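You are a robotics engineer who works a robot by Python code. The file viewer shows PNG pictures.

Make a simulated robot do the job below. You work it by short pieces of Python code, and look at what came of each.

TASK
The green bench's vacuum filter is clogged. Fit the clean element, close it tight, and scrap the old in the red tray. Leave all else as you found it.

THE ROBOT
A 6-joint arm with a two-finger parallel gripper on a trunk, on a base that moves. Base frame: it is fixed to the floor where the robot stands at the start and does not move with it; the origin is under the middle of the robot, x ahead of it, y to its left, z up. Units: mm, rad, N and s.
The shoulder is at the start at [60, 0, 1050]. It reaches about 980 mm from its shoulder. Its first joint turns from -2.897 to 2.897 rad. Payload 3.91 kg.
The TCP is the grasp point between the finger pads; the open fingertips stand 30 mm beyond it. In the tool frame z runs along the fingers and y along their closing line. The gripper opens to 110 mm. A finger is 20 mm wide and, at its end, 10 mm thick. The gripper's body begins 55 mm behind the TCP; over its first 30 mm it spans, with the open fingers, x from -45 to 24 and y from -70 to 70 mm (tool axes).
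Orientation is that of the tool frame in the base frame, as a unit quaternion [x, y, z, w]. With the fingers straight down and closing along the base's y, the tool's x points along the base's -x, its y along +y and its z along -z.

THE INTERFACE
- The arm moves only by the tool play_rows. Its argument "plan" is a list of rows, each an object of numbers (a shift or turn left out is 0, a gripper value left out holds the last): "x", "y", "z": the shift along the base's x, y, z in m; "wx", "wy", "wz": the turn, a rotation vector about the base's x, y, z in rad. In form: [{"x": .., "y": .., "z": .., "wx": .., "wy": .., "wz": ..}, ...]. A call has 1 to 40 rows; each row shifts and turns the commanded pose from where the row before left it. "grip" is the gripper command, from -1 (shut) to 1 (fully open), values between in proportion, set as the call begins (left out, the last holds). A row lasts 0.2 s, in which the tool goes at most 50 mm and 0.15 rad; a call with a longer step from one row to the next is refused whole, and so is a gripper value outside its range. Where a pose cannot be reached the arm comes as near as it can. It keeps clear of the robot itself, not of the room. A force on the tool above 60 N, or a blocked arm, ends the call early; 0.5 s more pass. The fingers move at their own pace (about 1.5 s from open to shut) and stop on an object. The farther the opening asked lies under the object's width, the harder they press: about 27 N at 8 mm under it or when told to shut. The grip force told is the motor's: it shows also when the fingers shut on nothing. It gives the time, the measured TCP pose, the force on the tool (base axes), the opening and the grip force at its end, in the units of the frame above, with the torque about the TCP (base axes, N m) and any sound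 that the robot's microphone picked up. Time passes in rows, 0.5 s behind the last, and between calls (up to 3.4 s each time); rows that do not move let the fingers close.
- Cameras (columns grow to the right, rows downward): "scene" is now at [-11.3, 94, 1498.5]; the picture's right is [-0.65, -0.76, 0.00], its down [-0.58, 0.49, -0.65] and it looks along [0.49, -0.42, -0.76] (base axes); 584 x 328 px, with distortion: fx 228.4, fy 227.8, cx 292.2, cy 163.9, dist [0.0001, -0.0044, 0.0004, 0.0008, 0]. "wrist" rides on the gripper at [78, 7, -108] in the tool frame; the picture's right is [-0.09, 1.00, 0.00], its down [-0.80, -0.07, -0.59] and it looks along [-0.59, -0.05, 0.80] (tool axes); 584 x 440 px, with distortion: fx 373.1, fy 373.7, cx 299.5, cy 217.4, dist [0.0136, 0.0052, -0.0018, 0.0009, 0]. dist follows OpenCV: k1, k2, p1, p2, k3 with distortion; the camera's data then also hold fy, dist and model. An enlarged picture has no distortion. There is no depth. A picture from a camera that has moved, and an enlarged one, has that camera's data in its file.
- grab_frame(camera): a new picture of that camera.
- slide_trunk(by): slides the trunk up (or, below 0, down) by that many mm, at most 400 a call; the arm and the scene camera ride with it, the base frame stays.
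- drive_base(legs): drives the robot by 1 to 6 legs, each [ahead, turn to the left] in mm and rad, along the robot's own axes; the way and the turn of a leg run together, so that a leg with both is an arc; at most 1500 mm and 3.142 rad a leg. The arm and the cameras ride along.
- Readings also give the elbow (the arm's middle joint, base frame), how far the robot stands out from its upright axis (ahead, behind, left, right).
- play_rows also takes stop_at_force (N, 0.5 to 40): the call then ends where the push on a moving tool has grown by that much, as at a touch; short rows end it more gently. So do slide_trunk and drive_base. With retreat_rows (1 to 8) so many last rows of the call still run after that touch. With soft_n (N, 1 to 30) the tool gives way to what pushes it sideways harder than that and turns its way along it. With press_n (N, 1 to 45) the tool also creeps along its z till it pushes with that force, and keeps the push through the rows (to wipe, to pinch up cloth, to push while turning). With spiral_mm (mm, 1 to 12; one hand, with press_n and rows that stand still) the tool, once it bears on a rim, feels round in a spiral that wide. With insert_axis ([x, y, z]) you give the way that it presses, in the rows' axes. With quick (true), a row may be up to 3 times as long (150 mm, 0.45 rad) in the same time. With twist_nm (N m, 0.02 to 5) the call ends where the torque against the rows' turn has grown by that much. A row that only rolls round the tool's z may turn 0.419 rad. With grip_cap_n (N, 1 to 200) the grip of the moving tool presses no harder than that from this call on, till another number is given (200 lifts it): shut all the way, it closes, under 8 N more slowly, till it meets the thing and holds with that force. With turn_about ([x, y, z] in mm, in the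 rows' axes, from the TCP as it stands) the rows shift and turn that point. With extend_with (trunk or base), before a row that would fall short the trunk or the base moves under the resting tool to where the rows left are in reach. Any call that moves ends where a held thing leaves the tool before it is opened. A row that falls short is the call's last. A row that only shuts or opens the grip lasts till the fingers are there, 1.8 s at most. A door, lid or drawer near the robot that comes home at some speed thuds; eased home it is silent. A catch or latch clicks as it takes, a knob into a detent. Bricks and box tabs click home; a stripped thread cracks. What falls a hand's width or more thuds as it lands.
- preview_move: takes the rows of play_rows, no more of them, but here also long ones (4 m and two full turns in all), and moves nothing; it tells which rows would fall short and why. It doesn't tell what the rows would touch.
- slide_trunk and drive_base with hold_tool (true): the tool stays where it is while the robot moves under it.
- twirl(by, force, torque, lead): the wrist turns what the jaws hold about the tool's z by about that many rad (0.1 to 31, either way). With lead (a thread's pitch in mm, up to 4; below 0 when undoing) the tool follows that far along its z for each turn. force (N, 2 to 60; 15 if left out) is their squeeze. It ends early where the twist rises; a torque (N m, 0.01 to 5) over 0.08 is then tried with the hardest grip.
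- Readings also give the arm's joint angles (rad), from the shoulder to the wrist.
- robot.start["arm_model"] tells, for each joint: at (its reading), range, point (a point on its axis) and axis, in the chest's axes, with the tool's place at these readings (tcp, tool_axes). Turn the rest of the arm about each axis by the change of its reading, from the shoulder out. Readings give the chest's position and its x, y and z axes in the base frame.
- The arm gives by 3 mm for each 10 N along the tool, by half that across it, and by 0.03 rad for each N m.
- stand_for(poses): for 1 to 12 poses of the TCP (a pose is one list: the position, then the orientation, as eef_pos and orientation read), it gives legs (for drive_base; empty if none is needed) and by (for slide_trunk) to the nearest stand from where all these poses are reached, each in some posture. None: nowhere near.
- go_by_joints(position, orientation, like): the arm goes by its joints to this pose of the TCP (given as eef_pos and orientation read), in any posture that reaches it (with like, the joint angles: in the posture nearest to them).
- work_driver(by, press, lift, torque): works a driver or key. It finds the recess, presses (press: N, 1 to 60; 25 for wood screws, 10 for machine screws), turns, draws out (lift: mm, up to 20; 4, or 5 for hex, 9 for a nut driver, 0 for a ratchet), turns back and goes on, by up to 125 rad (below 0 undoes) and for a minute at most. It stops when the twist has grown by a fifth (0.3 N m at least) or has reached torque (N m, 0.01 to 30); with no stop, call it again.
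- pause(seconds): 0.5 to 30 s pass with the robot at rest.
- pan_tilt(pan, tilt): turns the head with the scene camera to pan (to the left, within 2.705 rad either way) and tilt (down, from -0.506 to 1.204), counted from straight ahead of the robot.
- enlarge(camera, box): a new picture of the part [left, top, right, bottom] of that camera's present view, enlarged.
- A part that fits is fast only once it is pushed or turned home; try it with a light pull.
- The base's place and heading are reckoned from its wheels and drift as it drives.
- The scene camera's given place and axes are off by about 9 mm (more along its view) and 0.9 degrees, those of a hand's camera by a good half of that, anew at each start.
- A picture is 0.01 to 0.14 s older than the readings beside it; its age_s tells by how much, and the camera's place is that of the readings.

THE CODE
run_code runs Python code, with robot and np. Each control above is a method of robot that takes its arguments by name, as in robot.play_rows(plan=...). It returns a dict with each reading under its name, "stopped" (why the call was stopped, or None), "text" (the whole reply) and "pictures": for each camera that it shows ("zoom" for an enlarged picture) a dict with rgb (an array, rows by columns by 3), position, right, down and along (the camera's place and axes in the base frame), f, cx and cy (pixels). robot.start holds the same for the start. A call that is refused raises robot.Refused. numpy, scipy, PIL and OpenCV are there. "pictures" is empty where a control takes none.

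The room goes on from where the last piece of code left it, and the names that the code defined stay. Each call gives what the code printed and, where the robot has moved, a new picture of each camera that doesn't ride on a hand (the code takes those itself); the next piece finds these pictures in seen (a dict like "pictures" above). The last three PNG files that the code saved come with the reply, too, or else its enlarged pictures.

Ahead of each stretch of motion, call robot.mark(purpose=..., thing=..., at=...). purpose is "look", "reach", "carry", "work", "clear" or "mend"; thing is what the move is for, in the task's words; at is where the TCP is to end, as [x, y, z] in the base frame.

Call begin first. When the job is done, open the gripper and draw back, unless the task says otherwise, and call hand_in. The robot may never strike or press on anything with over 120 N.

Request:
begin()

```text
The code runs in /workdir/runs/start0.
clock: 0.0
eef_pos: [185.9, -428.1, 1063.2]
orientation: [0.001, 1.0, 0.0, 0.0]
contact_force: [-0.8, 0.3, 0.6]
wrist_torque: [-0.03, 0.02, -0.02]
width: 110.1
finger_force: 0.0
joint angles: [1.285, 0.194, 0.0, 1.95, 0.0, 0.998, -1.285]
elbow: [91.6, -110.4, 1433.4]
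trunk travel left (down, up): [-475.0, 135.0]
robot x, y, heading: [-1.5, 1.7, -0.0]
stands out: [260.0, 260.0, 263.0, 497.0]
chest position: [-2.1, 0.4, 1050.3]
chest axes: [[1.0, 0.0001, 0.0], [-0.0001, 1.0, 0.0], [0.0, 0.0, 1.0]]
head pan, tilt: [-0.709, 0.862]
at 0 s; pictures: scene
```

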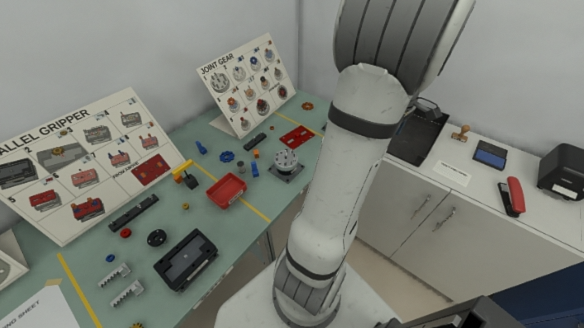

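```python
print(robot.start.keys())
for k,v in robot.start.items():
    if k not in('pictures',): print(k, v)
p=robot.start['pictures']['scene']
print({k:v for k,v in p.items() if k!='rgb'})
print([m for m in dir(robot) if not m.startswith('_')])
r=robot.enlarge(camera='scene',box=[130,90,330,240])
r=robot.grab_frame(camera='wrist')
from PIL import Image
Image.fromarray(r['pictures']['wrist']['rgb']).save('w.png')
r=robot.enlarge(camera='scene',box=[130,90,330,240])
Image.fromarray(r['pictures']['zoom']['rgb']).save('z.png')
print({k:v for k,v in r['pictures']['zoom'].items() if k!='rgb'},r['pictures']['zoom']['rgb'].shape)
```

```text
dict_keys(['stopped', 'text', 'clock', 'eef_pos', 'orientation', 'contact_force', 'wrist_torque', 'width', 'finger_force', 'joint angles', 'elbow', 'trunk travel left (down, up)', 'robot x, y, heading', 'stands out', 'chest position', 'chest axes', 'head pan, tilt', 'pictures', 'arm_model'])
stopped None
text clock: 0.0
eef_pos: [185.9, -428.1, 1063.2]
orientation: [0.001, 1.0, 0.0, 0.0]
contact_force: [-0.8, 0.3, 0.6]
wrist_torque: [-0.03, 0.02, -0.02]
width: 110.1
finger_force: 0.0
joint angles: [1.285, 0.194, 0.0, 1.95, 0.0, 0.998, -1.285]
elbow: [91.6, -110.4, 1433.4]
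trunk travel left (down, up): [-475.0, 135.0]
robot x, y, heading: [-1.5, 1.7, -0.0]
stands out: [260.0, 260.0, 263.0, 497.0]
chest position: [-2.1, 0.4, 1050.3]
chest axes: [[1.0, 0.0001, 0.0], [-0.0001, 1.0, 0.0], [0.0, 0.0, 1.0]]
head pan, tilt: [-0.709, 0.862]
clock 0.0
eef_pos [185.9, -428.1, 1063.2]
orientation [0.001, 1.0, 0.0, 0.0]
contact_force [-0.8, 0.3, 0.6]
wrist_torque [-0.03, 0.02, -0.02]
width 110.1
finger_force 0.0
joint angles [1.285, 0.194, 0.0, 1.95, 0.0, 0.998, -1.285]
elbow [91.6, -110.4, 1433.4]
trunk travel left (down, up) [-475.0, 135.0]
robot x, y, heading [-1.5, 1.7, -0.0]
stands out [260.0, 260.0, 263.0, 497.0]
chest position [-2.1, 0.4, 1050.3]
chest axes [[1.0, 0.0001, 0.0], [-0.0001, 1.0, 0.0], [0.0, 0.0, 1.0]]
head pan, tilt [-0.709, 0.862]
arm_model {'at': [1.28386, 0.19408, 0.0, 1.94953, 0.0, 0.99798, -1.28386], 'range': [[-2.86234, 2.86234], [-1.46608, 2.05949], [0.0, 0.0], [0.03491, 2.56563], [-2.86234, 2.86234], [-2.00713, 2.00713], [-3.00197, 3.00197]], 'point': [[60.0, 0.0, -159.8], [60.0, 0.0, 0.2], [66.6, -22.2, 117.9], [92.3, -109.5, 385.4], [126.3, -224.6, 353.0], [186.1, -427.4, 216.6], [186.1, -427.4, 146.6]], 'axis': [[0.0, 0.0, -1.0], [0.9591, 0.283, 0.0], [0.0, 0.0, 0.0], [0.9591, 0.283, 0.0], [0.2378, -0.8061, -0.5419], [0.9591, 0.283, -0.0001], [0.0, -0.0001, -1.0]], 'slides': [False, False, False, False, False, False, False], 'tcp': [186.1, -427.4, 11.6], 'tool_axes': [[-1.0, 0.0, 0.0], [0.0, 1.0, -0.0001], [0.0, -0.0001, -1.0]]}
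{'position': array([ -11.3,   94. , 1498.5]), 'right': array([-0.6512, -0.7589,  0.    ]), 'down': array([-0.5762,  0.4944, -0.6508]), 'along': array([ 0.4939, -0.4238, -0.7593]), 'f': 228.4, 'cx': 292.2, 'cy': 163.9, 'fy': 227.8, 'dist': array([ 0.0001, -0.0044,  0.0004,  0.0008,  0.    ]), 'model': 'radial', 'age_s': 0.037}
['Refused', 'start']
{'position': array([ -11.3,   94. , 1498.5]), 'right': array([-0.6512, -0.7589,  0.    ]), 'down': array([-0.5762,  0.4944, -0.6508]), 'along': array([ 0.4939, -0.4238, -0.7593]), 'f': 495.9, 'cx': 427.7, 'cy': 161.3, 'age_s': 0.037} (327, 584, 3)
at 0 s; pictures: w.png, z.png
```

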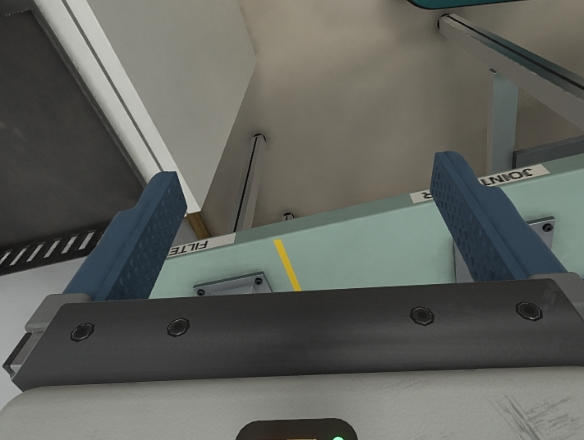

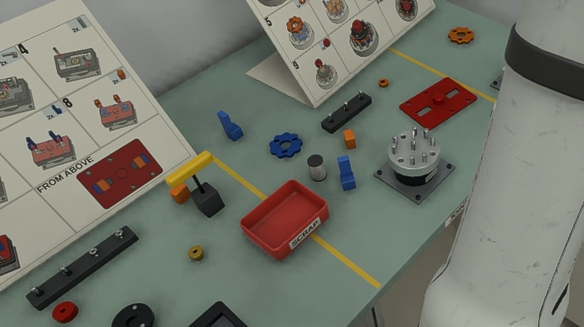

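```python
import cv2
from scipy.spatial.transform import Rotation as R
def save(p,name,scale=1):
    im=p['rgb']
    if scale!=1: im=cv2.resize(im,None,fx=scale,fy=scale,interpolation=cv2.INTER_CUBIC)
    Image.fromarray(im).save(name)
def ray(p,u,v):
    fx=p['f'];fy=p.get('fy',fx)
    if 'dist' in p:
        K=np.array([[fx,0,p['cx']],[0,fy,p['cy']],[0,0,1.]])
        x,y=cv2.undistortPoints(np.array([[[u,v]]],float),K,np.array(p['dist'],float))[0,0]
    else: x,y=(u-p['cx'])/fx,(v-p['cy'])/fy
    d=np.array(p['along'])+x*np.array(p['right'])+y*np.array(p['down'])
    return np.array(p['position'],float),d/np.linalg.norm(d)
def onz(p,u,v,z):
    o,d=ray(p,u,v); return o+d*(z-o[2])/d[2]
def proj(p,P):
    d=np.array(P,float)-p['position']
    x,y,z=d@p['right'],d@p['down'],d@p['along']
    fx=p['f'];fy=p.get('fy',fx)
    if 'dist' in p:
        K=np.array([[fx,0,p['cx']],[0,fy,p['cy']],[0,0,1.]])
        return cv2.projectPoints(np.array([[x,y,z]],float),np.zeros(3),np.zeros(3),K,np.array(p['dist'],float))[0][0,0]
    return np.array([p['cx']+fx*x/z,p['cy']+fy*y/z])
def tri(*obs):
    A=np.zeros((3,3));b=np.zeros(3);rs=[]
    for p,u,v in obs:
        o,d=ray(p,u,v);M=np.eye(3)-np.outer(d,d);A+=M;b+=M@o;rs.append((o,M))
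    X=np.linalg.solve(A,b)
    return X,[round(float(np.linalg.norm(M@(X-o))),1) for o,M in rs]
def zoom(cam,box,name=None,scale=1):
    p=robot.enlarge(camera=cam,box=[int(b) for b in box])['pictures']['zoom']
    if name: save(p,name,scale)
    return p
def grab(cam,name=None,scale=1):
    p=robot.grab_frame(camera=cam)['pictures'][cam]
    if name: save(p,name,scale)
    return p
np.set_printoptions(precision=3,suppress=True)
s0=grab('scene','a.png',2)
w0=grab('wrist')
z0=zoom('scene',[205,135,315,215],'b.png',2)
z1=zoom('scene',[0,80,200,250],'c.png',2)
print({k:v for k,v in w0.items() if k!='rgb'})
```

```text
{'position': array([ 109.4, -419.8, 1170.3]), 'right': array([0.089, 0.996, 0.002]), 'down': array([ 0.801, -0.073,  0.595]), 'along': array([ 0.592, -0.052, -0.804]), 'f': 373.1, 'cx': 299.5, 'cy': 217.4, 'fy': 373.7, 'dist': array([ 0.014,  0.005, -0.002,  0.001,  0.   ]), 'model': 'radial', 'age_s': 0.039}
at 0 s; pictures: a.png, b.png, c.png
```

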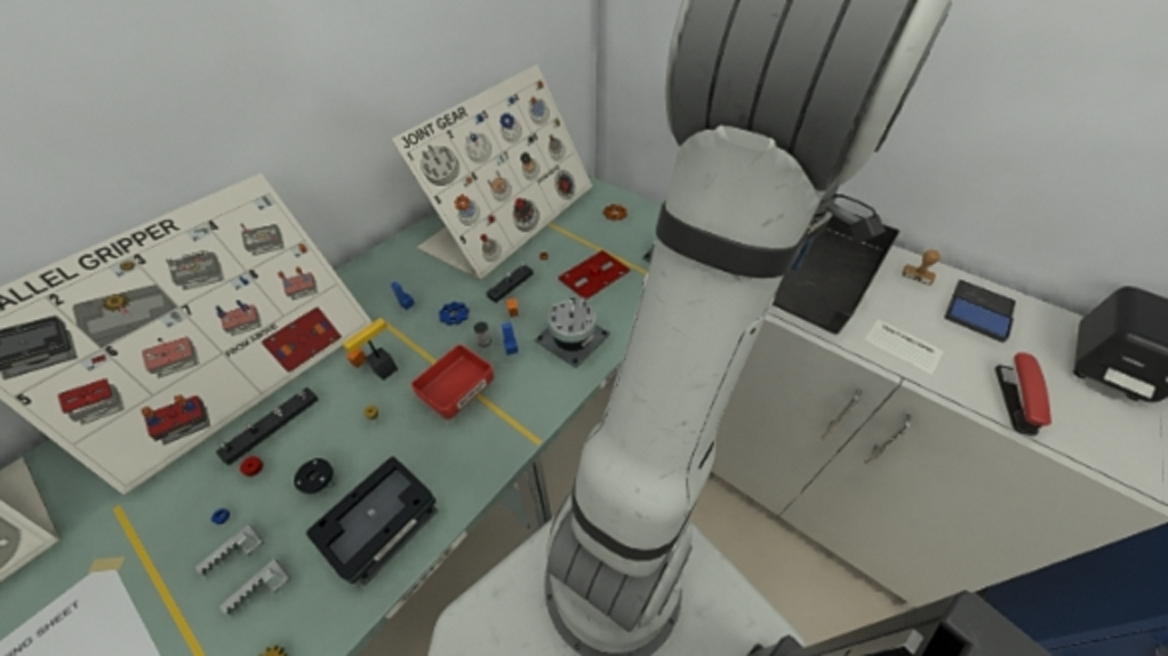

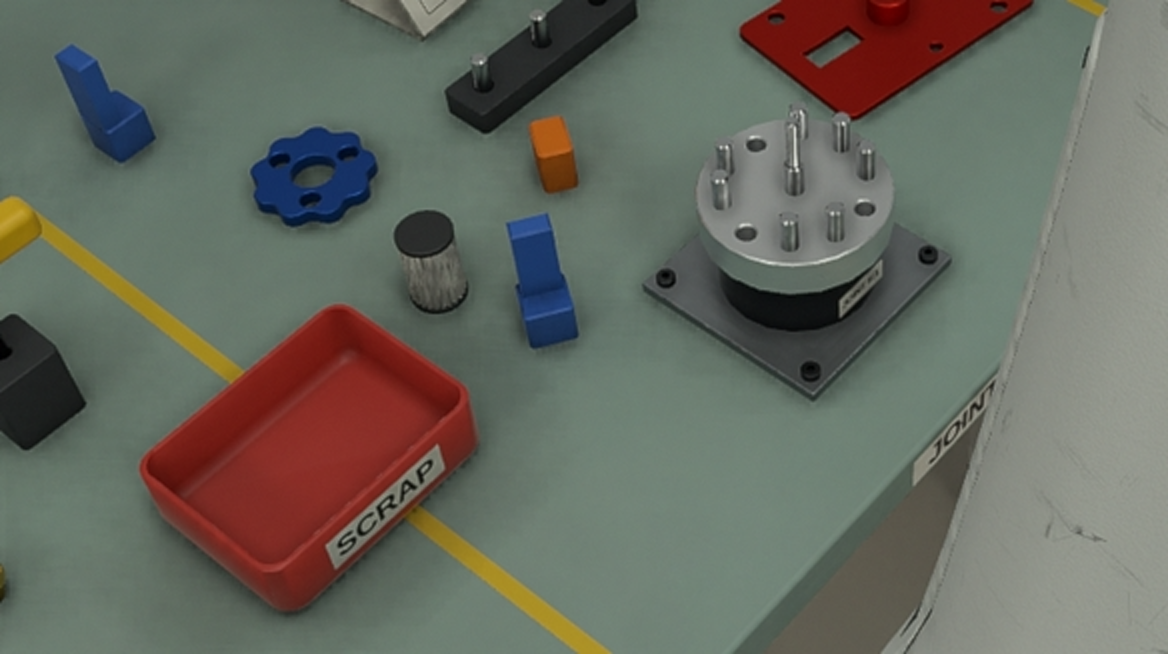

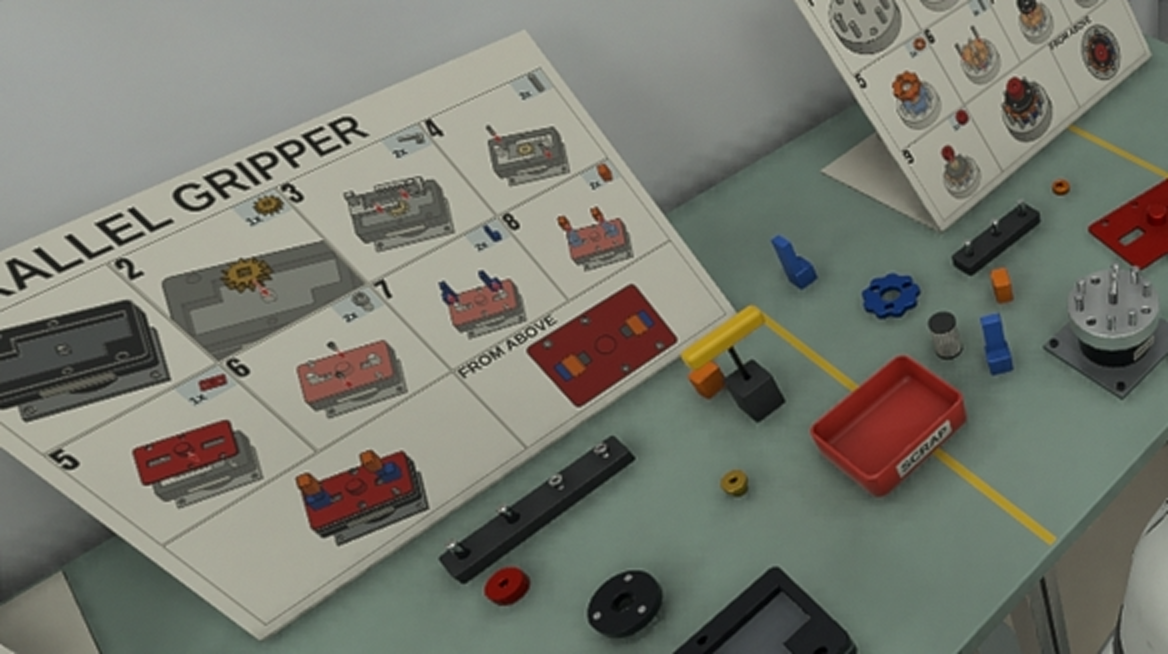

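```python
wz=zoom('wrist',[400,130,584,290],'a.png',2)
wz2=zoom('wrist',[150,190,330,320],'b.png',2)
print(tri((z0,811/2,371/2),(w0,547,227)))
z2=zoom('scene',[222,152,262,182],'c.png',2)
```

```text
(array([ 353.513, -196.435,  876.228]), [5.4, 5.4])
at 0 s; pictures: a.png, b.png, c.png
```

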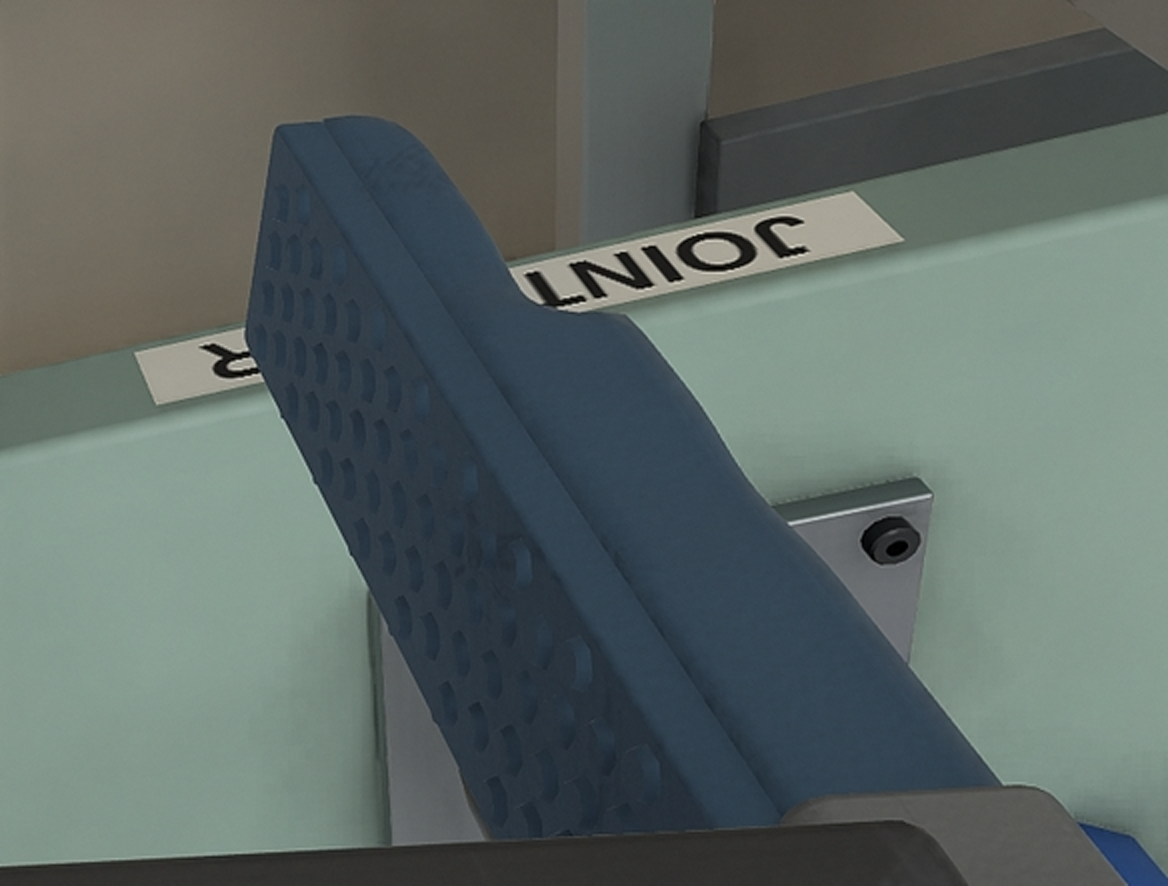

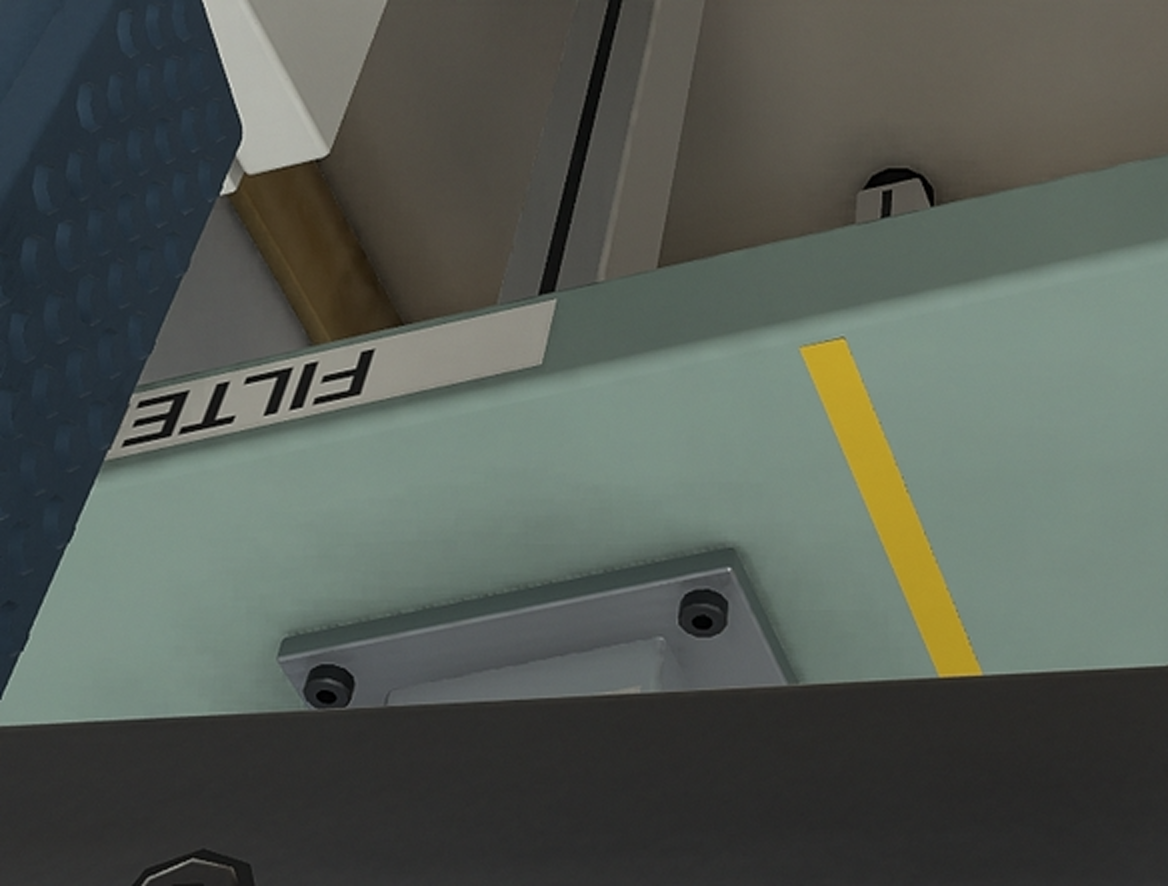

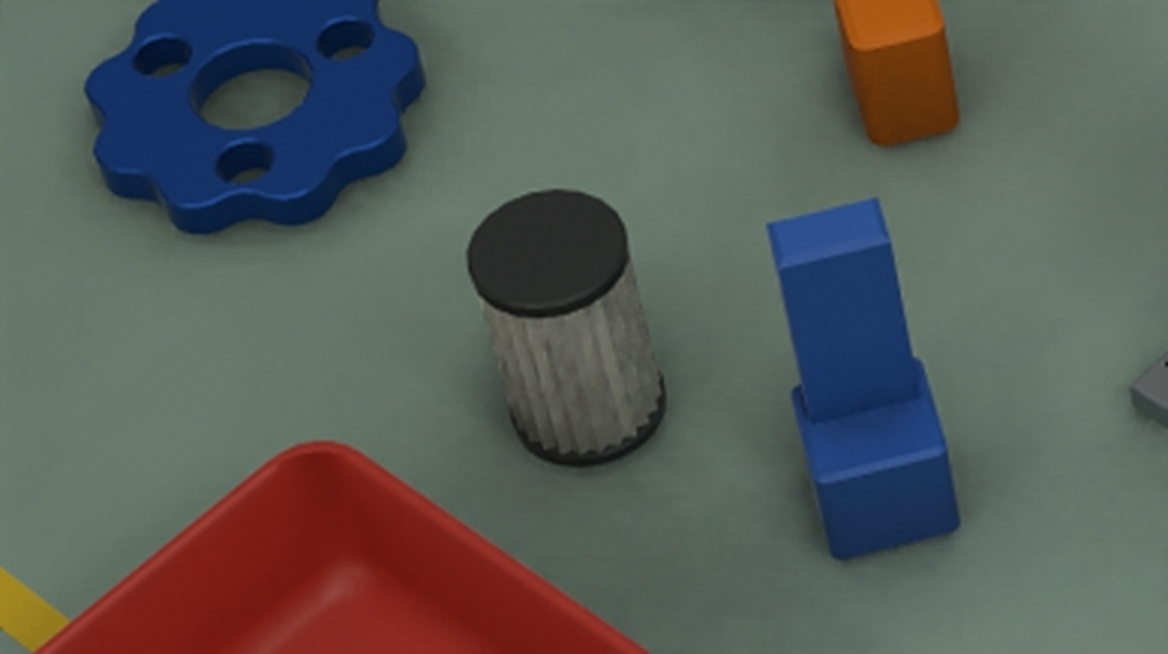

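```python
for n,(p,u,v) in {'fs1':(wz2,703/2,620/2),'fs2':(wz2,326/2,696/2),'tape':(wz2,824/2,343/2),'tray':(z0,310/2,480/2),'dirty':(z2,588/2,408/2),'tape2':(s0,270,221)}.items(): print(n,onz(p,u,v,876 if n[0]=='f' else 866))
robot.mark(purpose='look',thing='clean element',at=[185.9,-428.1,1063.2])
r=robot.pan_tilt(pan=0.45,tilt=0.85)
print(r['text'])
s1=grab('scene','a.png',2)
```

```text
fs1 [ 412.445 -492.877  876.   ]
fs2 [ 425.445 -562.648  876.   ]
tape [ 360.609 -465.704  866.   ]
tray [442.777 -11.157 866.   ]
dirty [ 491.829 -103.152  866.   ]
tape2 [271.776 -61.03  866.   ]
clock: 1.8
eef_pos: [185.9, -428.1, 1063.2]
orientation: [0.001, 1.0, 0.0, 0.0]
contact_force: [-0.5, -0.2, -0.3]
wrist_torque: [0.0, -0.01, -0.01]
width: 110.1
finger_force: 0.1
joint angles: [1.285, 0.194, 0.0, 1.95, 0.0, 0.998, -1.285]
elbow: [91.6, -110.4, 1433.4]
trunk travel left (down, up): [-475.0, 135.0]
robot x, y, heading: [-1.5, 1.7, -0.0]
stands out: [260.0, 260.0, 274.0, 497.0]
chest position: [-2.1, 0.4, 1050.3]
chest axes: [[1.0, 0.0001, 0.0], [-0.0001, 1.0, 0.0], [0.0, 0.0, 1.0]]
head pan, tilt: [0.45, 0.852]
at 2 s; pictures: scene, a.png
```

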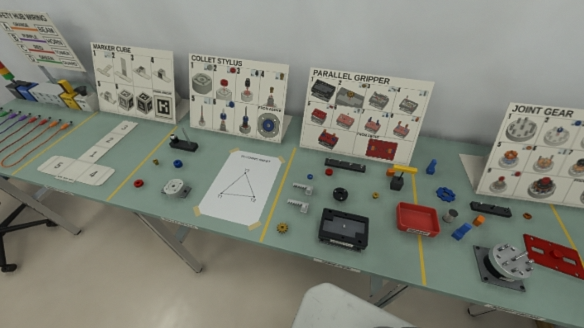

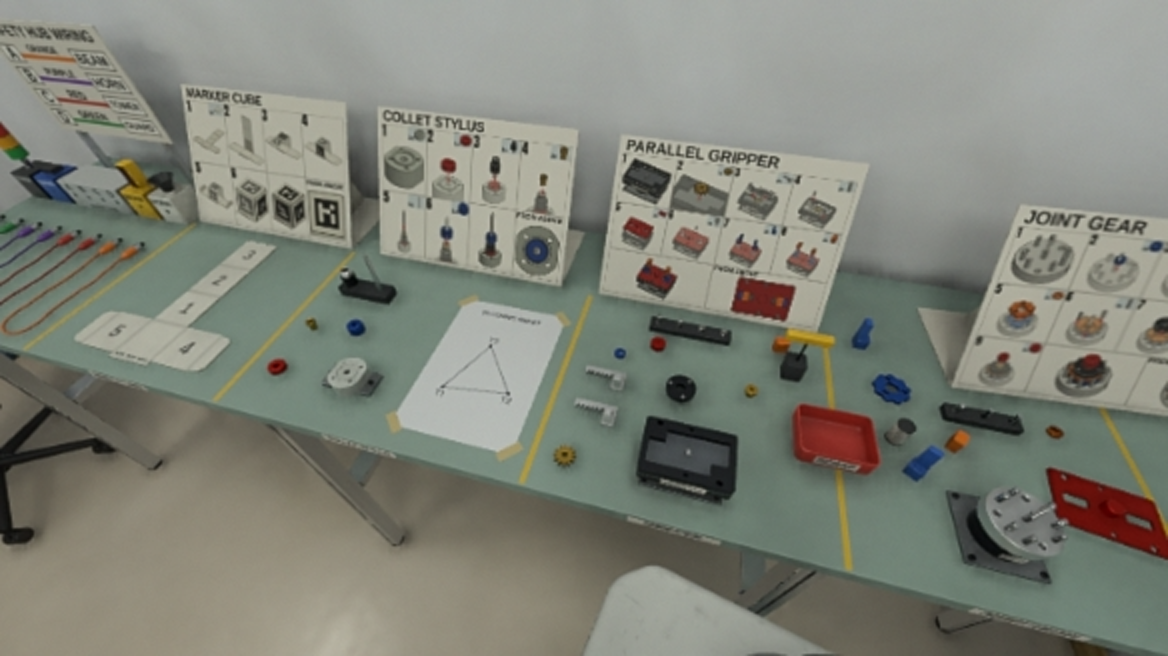

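```python
print(s1['position'])
robot.mark(purpose='look',thing='vacuum filter',at=[185.9,-428.1,1063.2])
r=robot.pan_tilt(pan=-0.25,tilt=0.75)
s2=grab('scene','a.png',2)
print(s2['position'])
```

```text
[   1.4  187.6 1499.4]
[  12.9  127.4 1508.3]
at 3 s; pictures: scene, a.png
```

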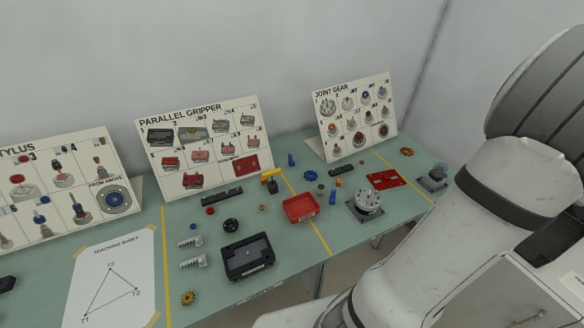

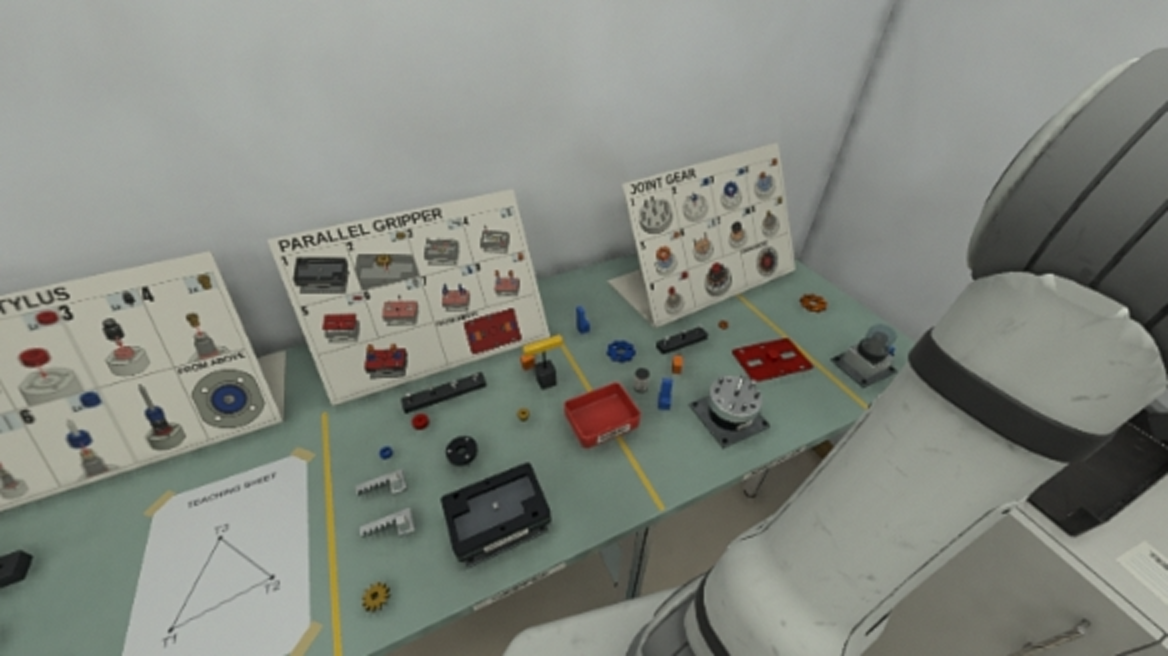

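```python
z3=zoom('scene',[408,152,468,198],'a.png',2)
z4=zoom('scene',[350,120,480,215],'b.png',2)
z5=zoom('scene',[250,145,360,230],'c.png',2)
```

```text
at 3 s; pictures: a.png, b.png, c.png
```

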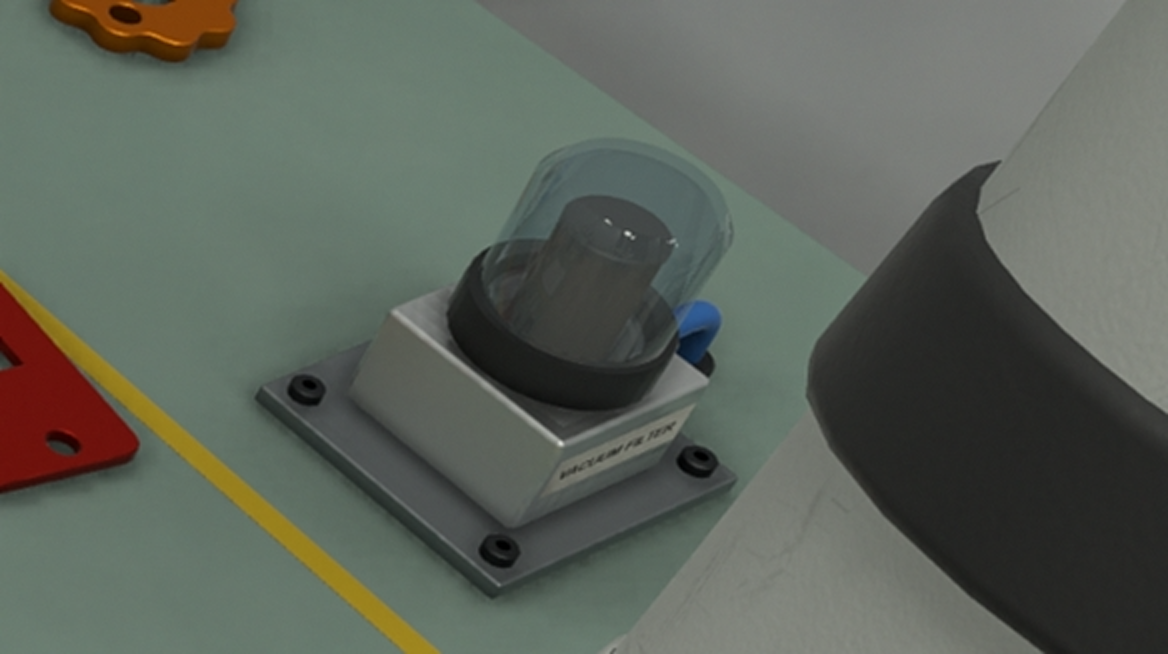

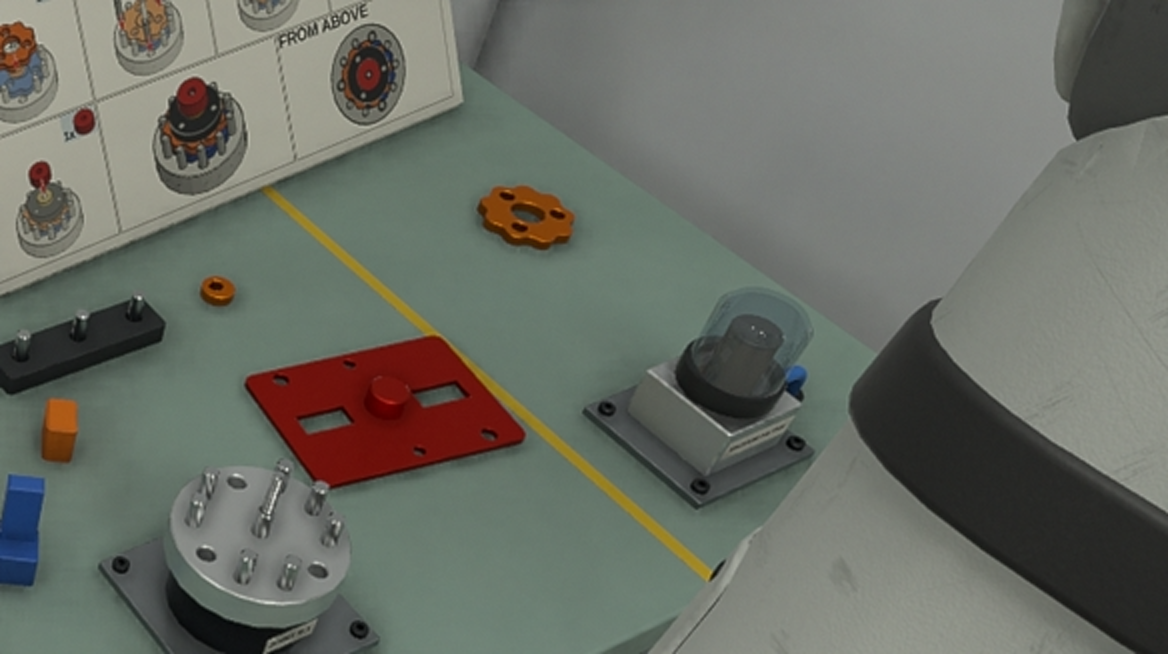

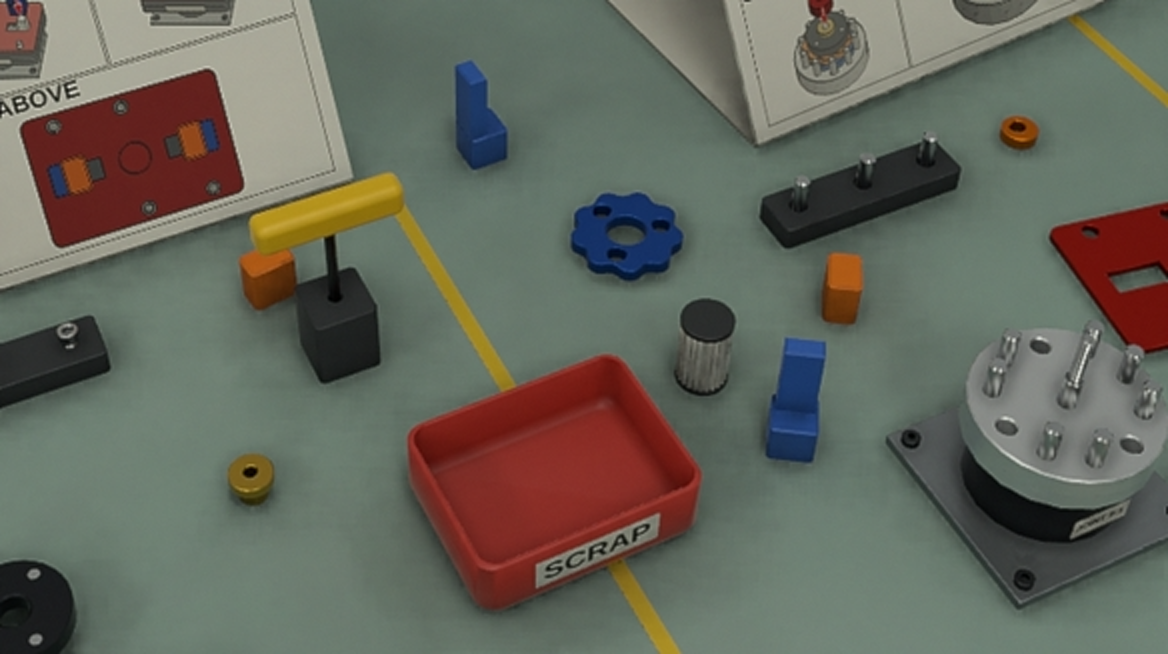

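```python
z6=zoom('scene',[304,178,340,203],'a.png',2)
z7=zoom('scene',[150,170,310,320],'b.png',2)
z8=zoom('scene',[0,170,180,328],'c.png',2)
```

```text
at 3 s; pictures: a.png, b.png, c.png
```

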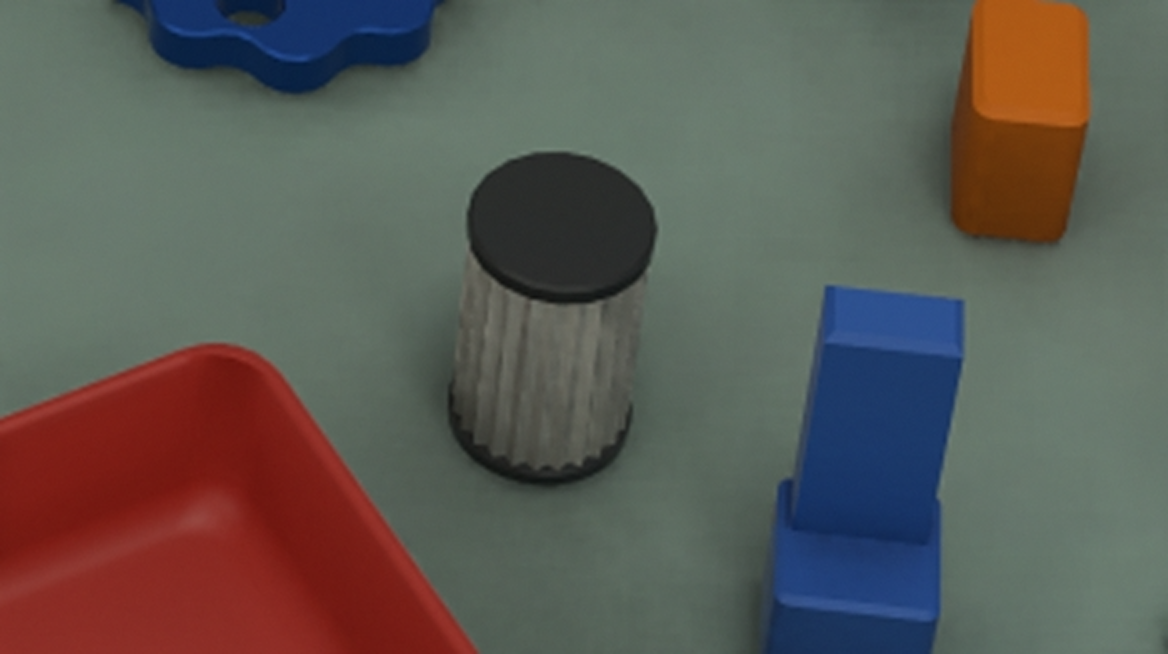

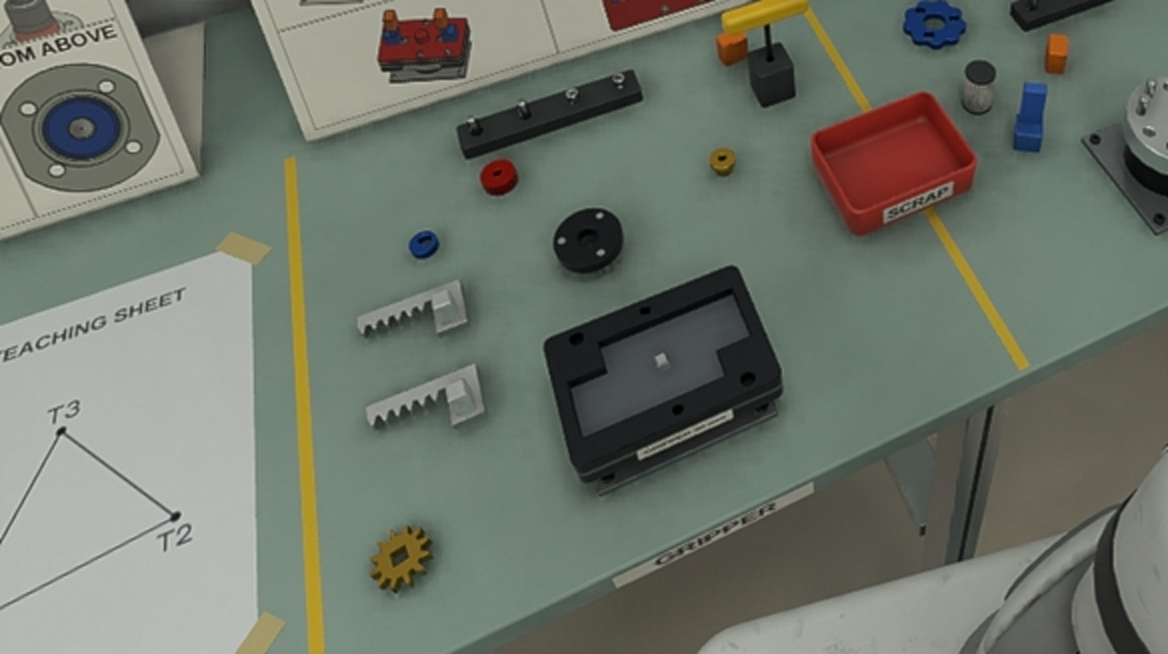

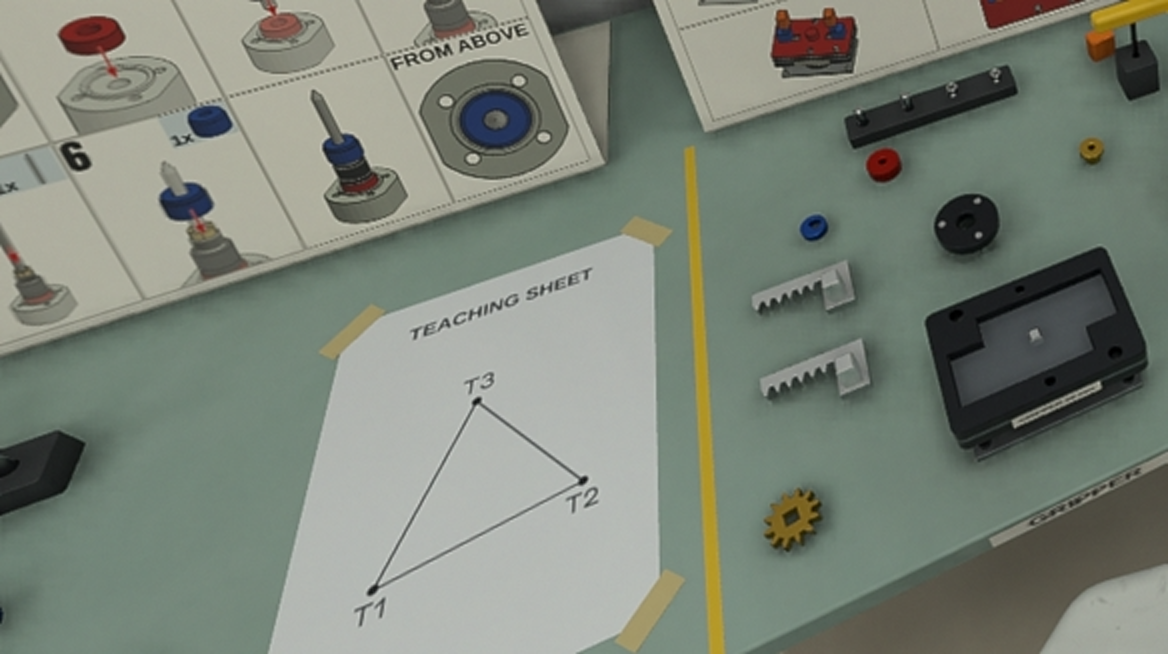

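```python
print(tri((z3,502/2,545/2),(wz2,702/2,620/2)))
print(tri((z3,701/2,456/2),(wz2,326/2,696/2)))
print(tri((z5,1024/2,577/2),(wz,896/2,547/2)))
print(tri((z0,811/2,369/2),(wz,896/2,547/2)))
for z in (865,875,885):
    a,b,c=[onz(z3,u/2,v/2,z) for u,v in [(309,384),(502,545),(701,456)]]
    print(z,a,b,c,np.linalg.norm(a-b),np.linalg.norm(b-c),(a+c)/2)
    C=(a+c)/2
    # heights along the axis
    for h in range(0,130,10): print('   ',h,proj(z3,C+[0,0,h])*2)
```

```text
(array([ 408.946, -492.076,  878.469]), [0.7, 0.7])
(array([ 420.598, -560.423,  880.186]), [0.3, 0.3])
(array([ 360.314, -193.019,  875.656]), [2.4, 2.4])
(array([ 353.364, -196.182,  878.621]), [5.8, 5.8])
865 [ 478.466 -492.478  865.   ] [ 416.659 -504.585  865.   ] [ 430.181 -576.731  865.   ] 62.981686718072815 73.4026621488504 [ 454.324 -534.604  865.   ]
    0 [502.909 419.757]
    10 [518.622 394.301]
    20 [534.586 368.439]
    30 [550.806 342.161]
    40 [567.289 315.458]
    50 [584.041 288.319]
    60 [601.069 260.734]
    70 [618.379 232.69 ]
    80 [635.98  204.177]
    90 [653.877 175.183]
    100 [672.079 145.695]
    110 [690.594 115.7  ]
    120 [709.429  85.187]
875 [ 471.229 -482.842  875.   ] [ 410.383 -494.76   875.   ] [ 423.694 -565.785  875.   ] 62.00264604159111 72.26162900492302 [ 447.462 -524.314  875.   ]
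    0 [502.909 419.757]
    10 [518.872 393.895]
    20 [535.094 367.615]
    30 [551.581 340.906]
    40 [568.339 313.757]
    50 [585.375 286.158]
    60 [602.697 258.097]
    70 [620.31  229.562]
    80 [638.224 200.541]
    90 [656.445 171.022]
    100 [674.982 140.992]
    110 [693.842 110.438]
    120 [713.035  79.345]
885 [ 463.992 -473.206  885.   ] [ 404.106 -484.936  885.   ] [ 417.208 -554.84   885.   ] 61.02360536510939 71.12059586099555 [ 440.6   -514.023  885.   ]
    0 [502.909 419.757]
    10 [519.13  393.477]
    20 [535.619 366.765]
    30 [552.381 339.61 ]
    40 [569.424 312.   ]
    50 [586.754 283.924]
    60 [604.379 255.371]
    70 [622.307 226.327]
    80 [640.545 196.78 ]
    90 [659.102 166.718]
    100 [677.986 136.126]
    110 [697.205 104.99 ]
    120 [716.769  73.296]
at 3 s; pictures: none, as the robot has not moved
```

```python
def circ(im,p,C,r,s=2,col=(255,255,0)):
    pts=np.array([(proj(p,np.array(C)+[r*np.cos(t),r*np.sin(t),0])+0.5)*s-0.5 for t in np.linspace(0,2*np.pi,60)])
    cv2.polylines(im,[np.round(pts*16).astype(np.int32)],True,col,1,cv2.LINE_AA,4)
def ov(p,cs,name,s=2):
    im=cv2.resize(p['rgb'],None,fx=s,fy=s,interpolation=cv2.INTER_CUBIC)
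    for C,r in cs: circ(im,p,C,r,s)
    Image.fromarray(im).save(name)
def fitc(p,pts,z,s=2):
    P=np.array([onz(p,(u+.5)/s-.5,(v+.5)/s-.5,z)[:2] for u,v in pts])
    A=np.c_[2*P,np.ones(len(P))];b=(P**2).sum(1)
    x=np.linalg.lstsq(A,b,rcond=None)[0];r=np.sqrt(x[2]+x[0]**2+x[1]**2)
    return x[:2],round(r,2),np.round(np.std(np.linalg.norm(P-x[:2],axis=1)),2)
F=np.array([444.7,-520.2])
ov(z3,[([*F,958],24),([*F,949],13),([*F,917],29),([*F,905],29)],'a.png')
print(fitc(z6,[(449,410),(470,457),(540,483),(600,465),(632,415)],868))
for z in (905,910,915): print(z,fitc(z6,[(469,220),(500,168),(560,153),(630,180),(655,225),(565,290),(495,268)],z))
for z in (895,900): print([onz(z5,u/2,v/2,z) for u,v in [(408,433),(612,352),(703,478),(483,570)]])
print([onz(z5,u/2,v/2,868) for u,v in [(485,612),(695,525)]])
print('blue',[onz(z5,u/2,v/2,868) for u,v in [(768,458),(813,461)]],[onz(z5,805/2,347/2,z) for z in (900,910,920)])
print('red plate',[onz(z4,u/2,v/2,870) for u,v in [(245,378),(440,334),(527,440),(330,486)]])
print('orange',onz(z4,527/2,215/2,872),'edge',[onz(z4,u/2,v/2,868) for u,v in [(470,70),(870,347),(640,635)]])
print('gear',onz(z4,260/2,530/2,920),onz(z4,121/2,563/2,879),onz(z4,359/2,628/2,879))
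```

```text
(array([499.776, -99.77 ]), np.float64(12.56), np.float64(0.31))
905 (array([ 501.665, -100.453]), np.float64(12.31), np.float64(0.18))
910 (array([497.614, -98.565]), np.float64(12.2), np.float64(0.18))
915 (array([493.563, -96.676]), np.float64(12.1), np.float64(0.18))
[array([479.495,  44.484, 895.   ]), array([501.611, -55.297, 895.   ]), array([425.357, -72.207, 895.   ]), array([404.138,  29.737, 895.   ])]
[array([475.691,  45.16 , 900.   ]), array([497.626, -53.807, 900.   ]), array([421.994, -70.579, 900.   ]), array([400.948,  30.533, 900.   ])]
[array([401.436,  29.591, 868.   ]), array([420.83 , -69.357, 868.   ])]
blue [array([ 446.716, -112.938,  868.   ]), array([ 440.211, -131.908,  868.   ])] [array([ 479.03 , -139.334,  900.   ]), array([ 471.367, -134.95 ,  910.   ]), array([ 463.704, -130.565,  920.   ])]
red plate [array([ 544.35 , -301.986,  870.   ]), array([ 549.065, -429.303,  870.   ]), array([ 463.704, -428.789,  870.   ]), array([ 460.588, -307.948,  870.   ])]
orange [ 629.887 -541.445  872.   ] edge [array([ 785.025, -602.809,  868.   ]), array([ 479.89 , -667.055,  868.   ]), array([ 339.6  , -407.501,  868.   ])]
gear [ 409.1   -227.616  920.   ] [ 434.717 -175.055  879.   ] [ 370.623 -269.856  879.   ]
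at 3 s; pictures: a.png
```

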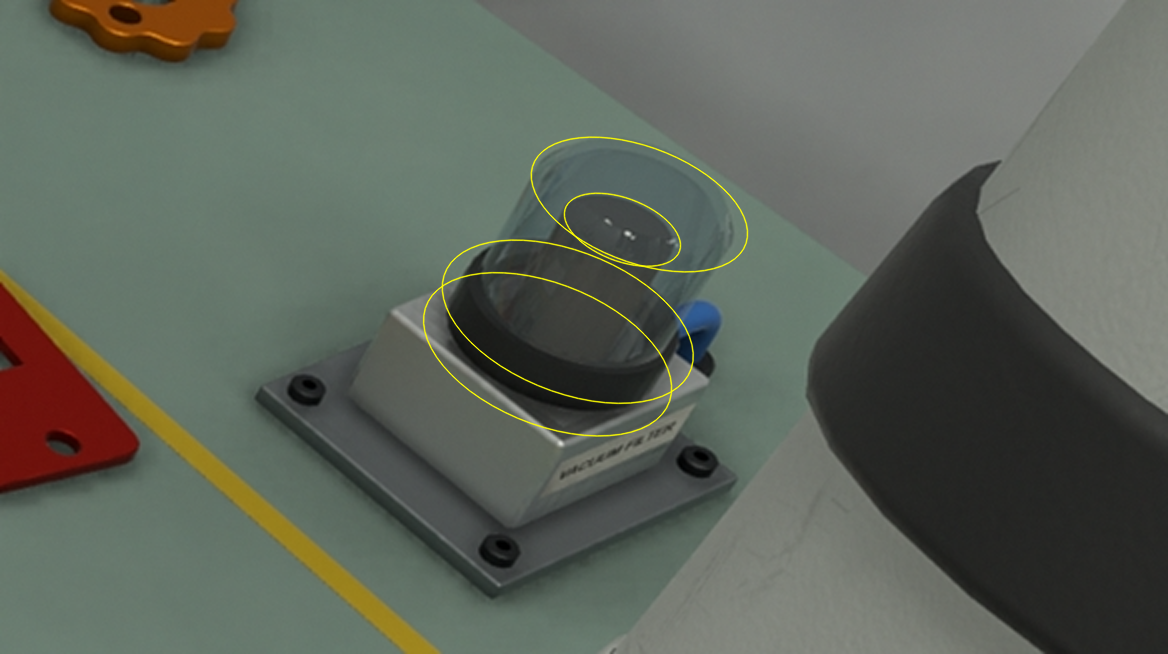

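```python
last=r
def Rt(rd=None):
    return R.from_quat((rd or last)['orientation']).as_matrix()
def t2b(x,rd=None):
    rd=rd or last
    return np.array(rd['eef_pos'])+Rt(rd)@np.array(x,float)
wl=zoom('wrist',[110,140,230,230],'a.png',2)
wr=zoom('wrist',[390,125,510,215],'b.png',2)
for p,y in ((wl,-55),(wr,55)):
    for x in (10,-10): print(y,x,proj(p,t2b([x,y,30]))*2)
print(robot.preview_move(plan=[dict(x=.259,y=-.092,z=-.02),dict(z=-.09),dict(z=.07),dict(x=-.04,y=.11),dict(z=-.11),dict(z=.12),dict(x=.095,y=.31),dict(z=-.11),dict(x=-.05,y=.09)])['text'])
```

```text
-55 10 [479.514 191.549]
-55 -10 [616.386 586.414]
55 10 [413.94  119.643]
55 -10 [357.402 546.667]
every row is in reach
at 3 s; pictures: scene, a.png, b.png
```

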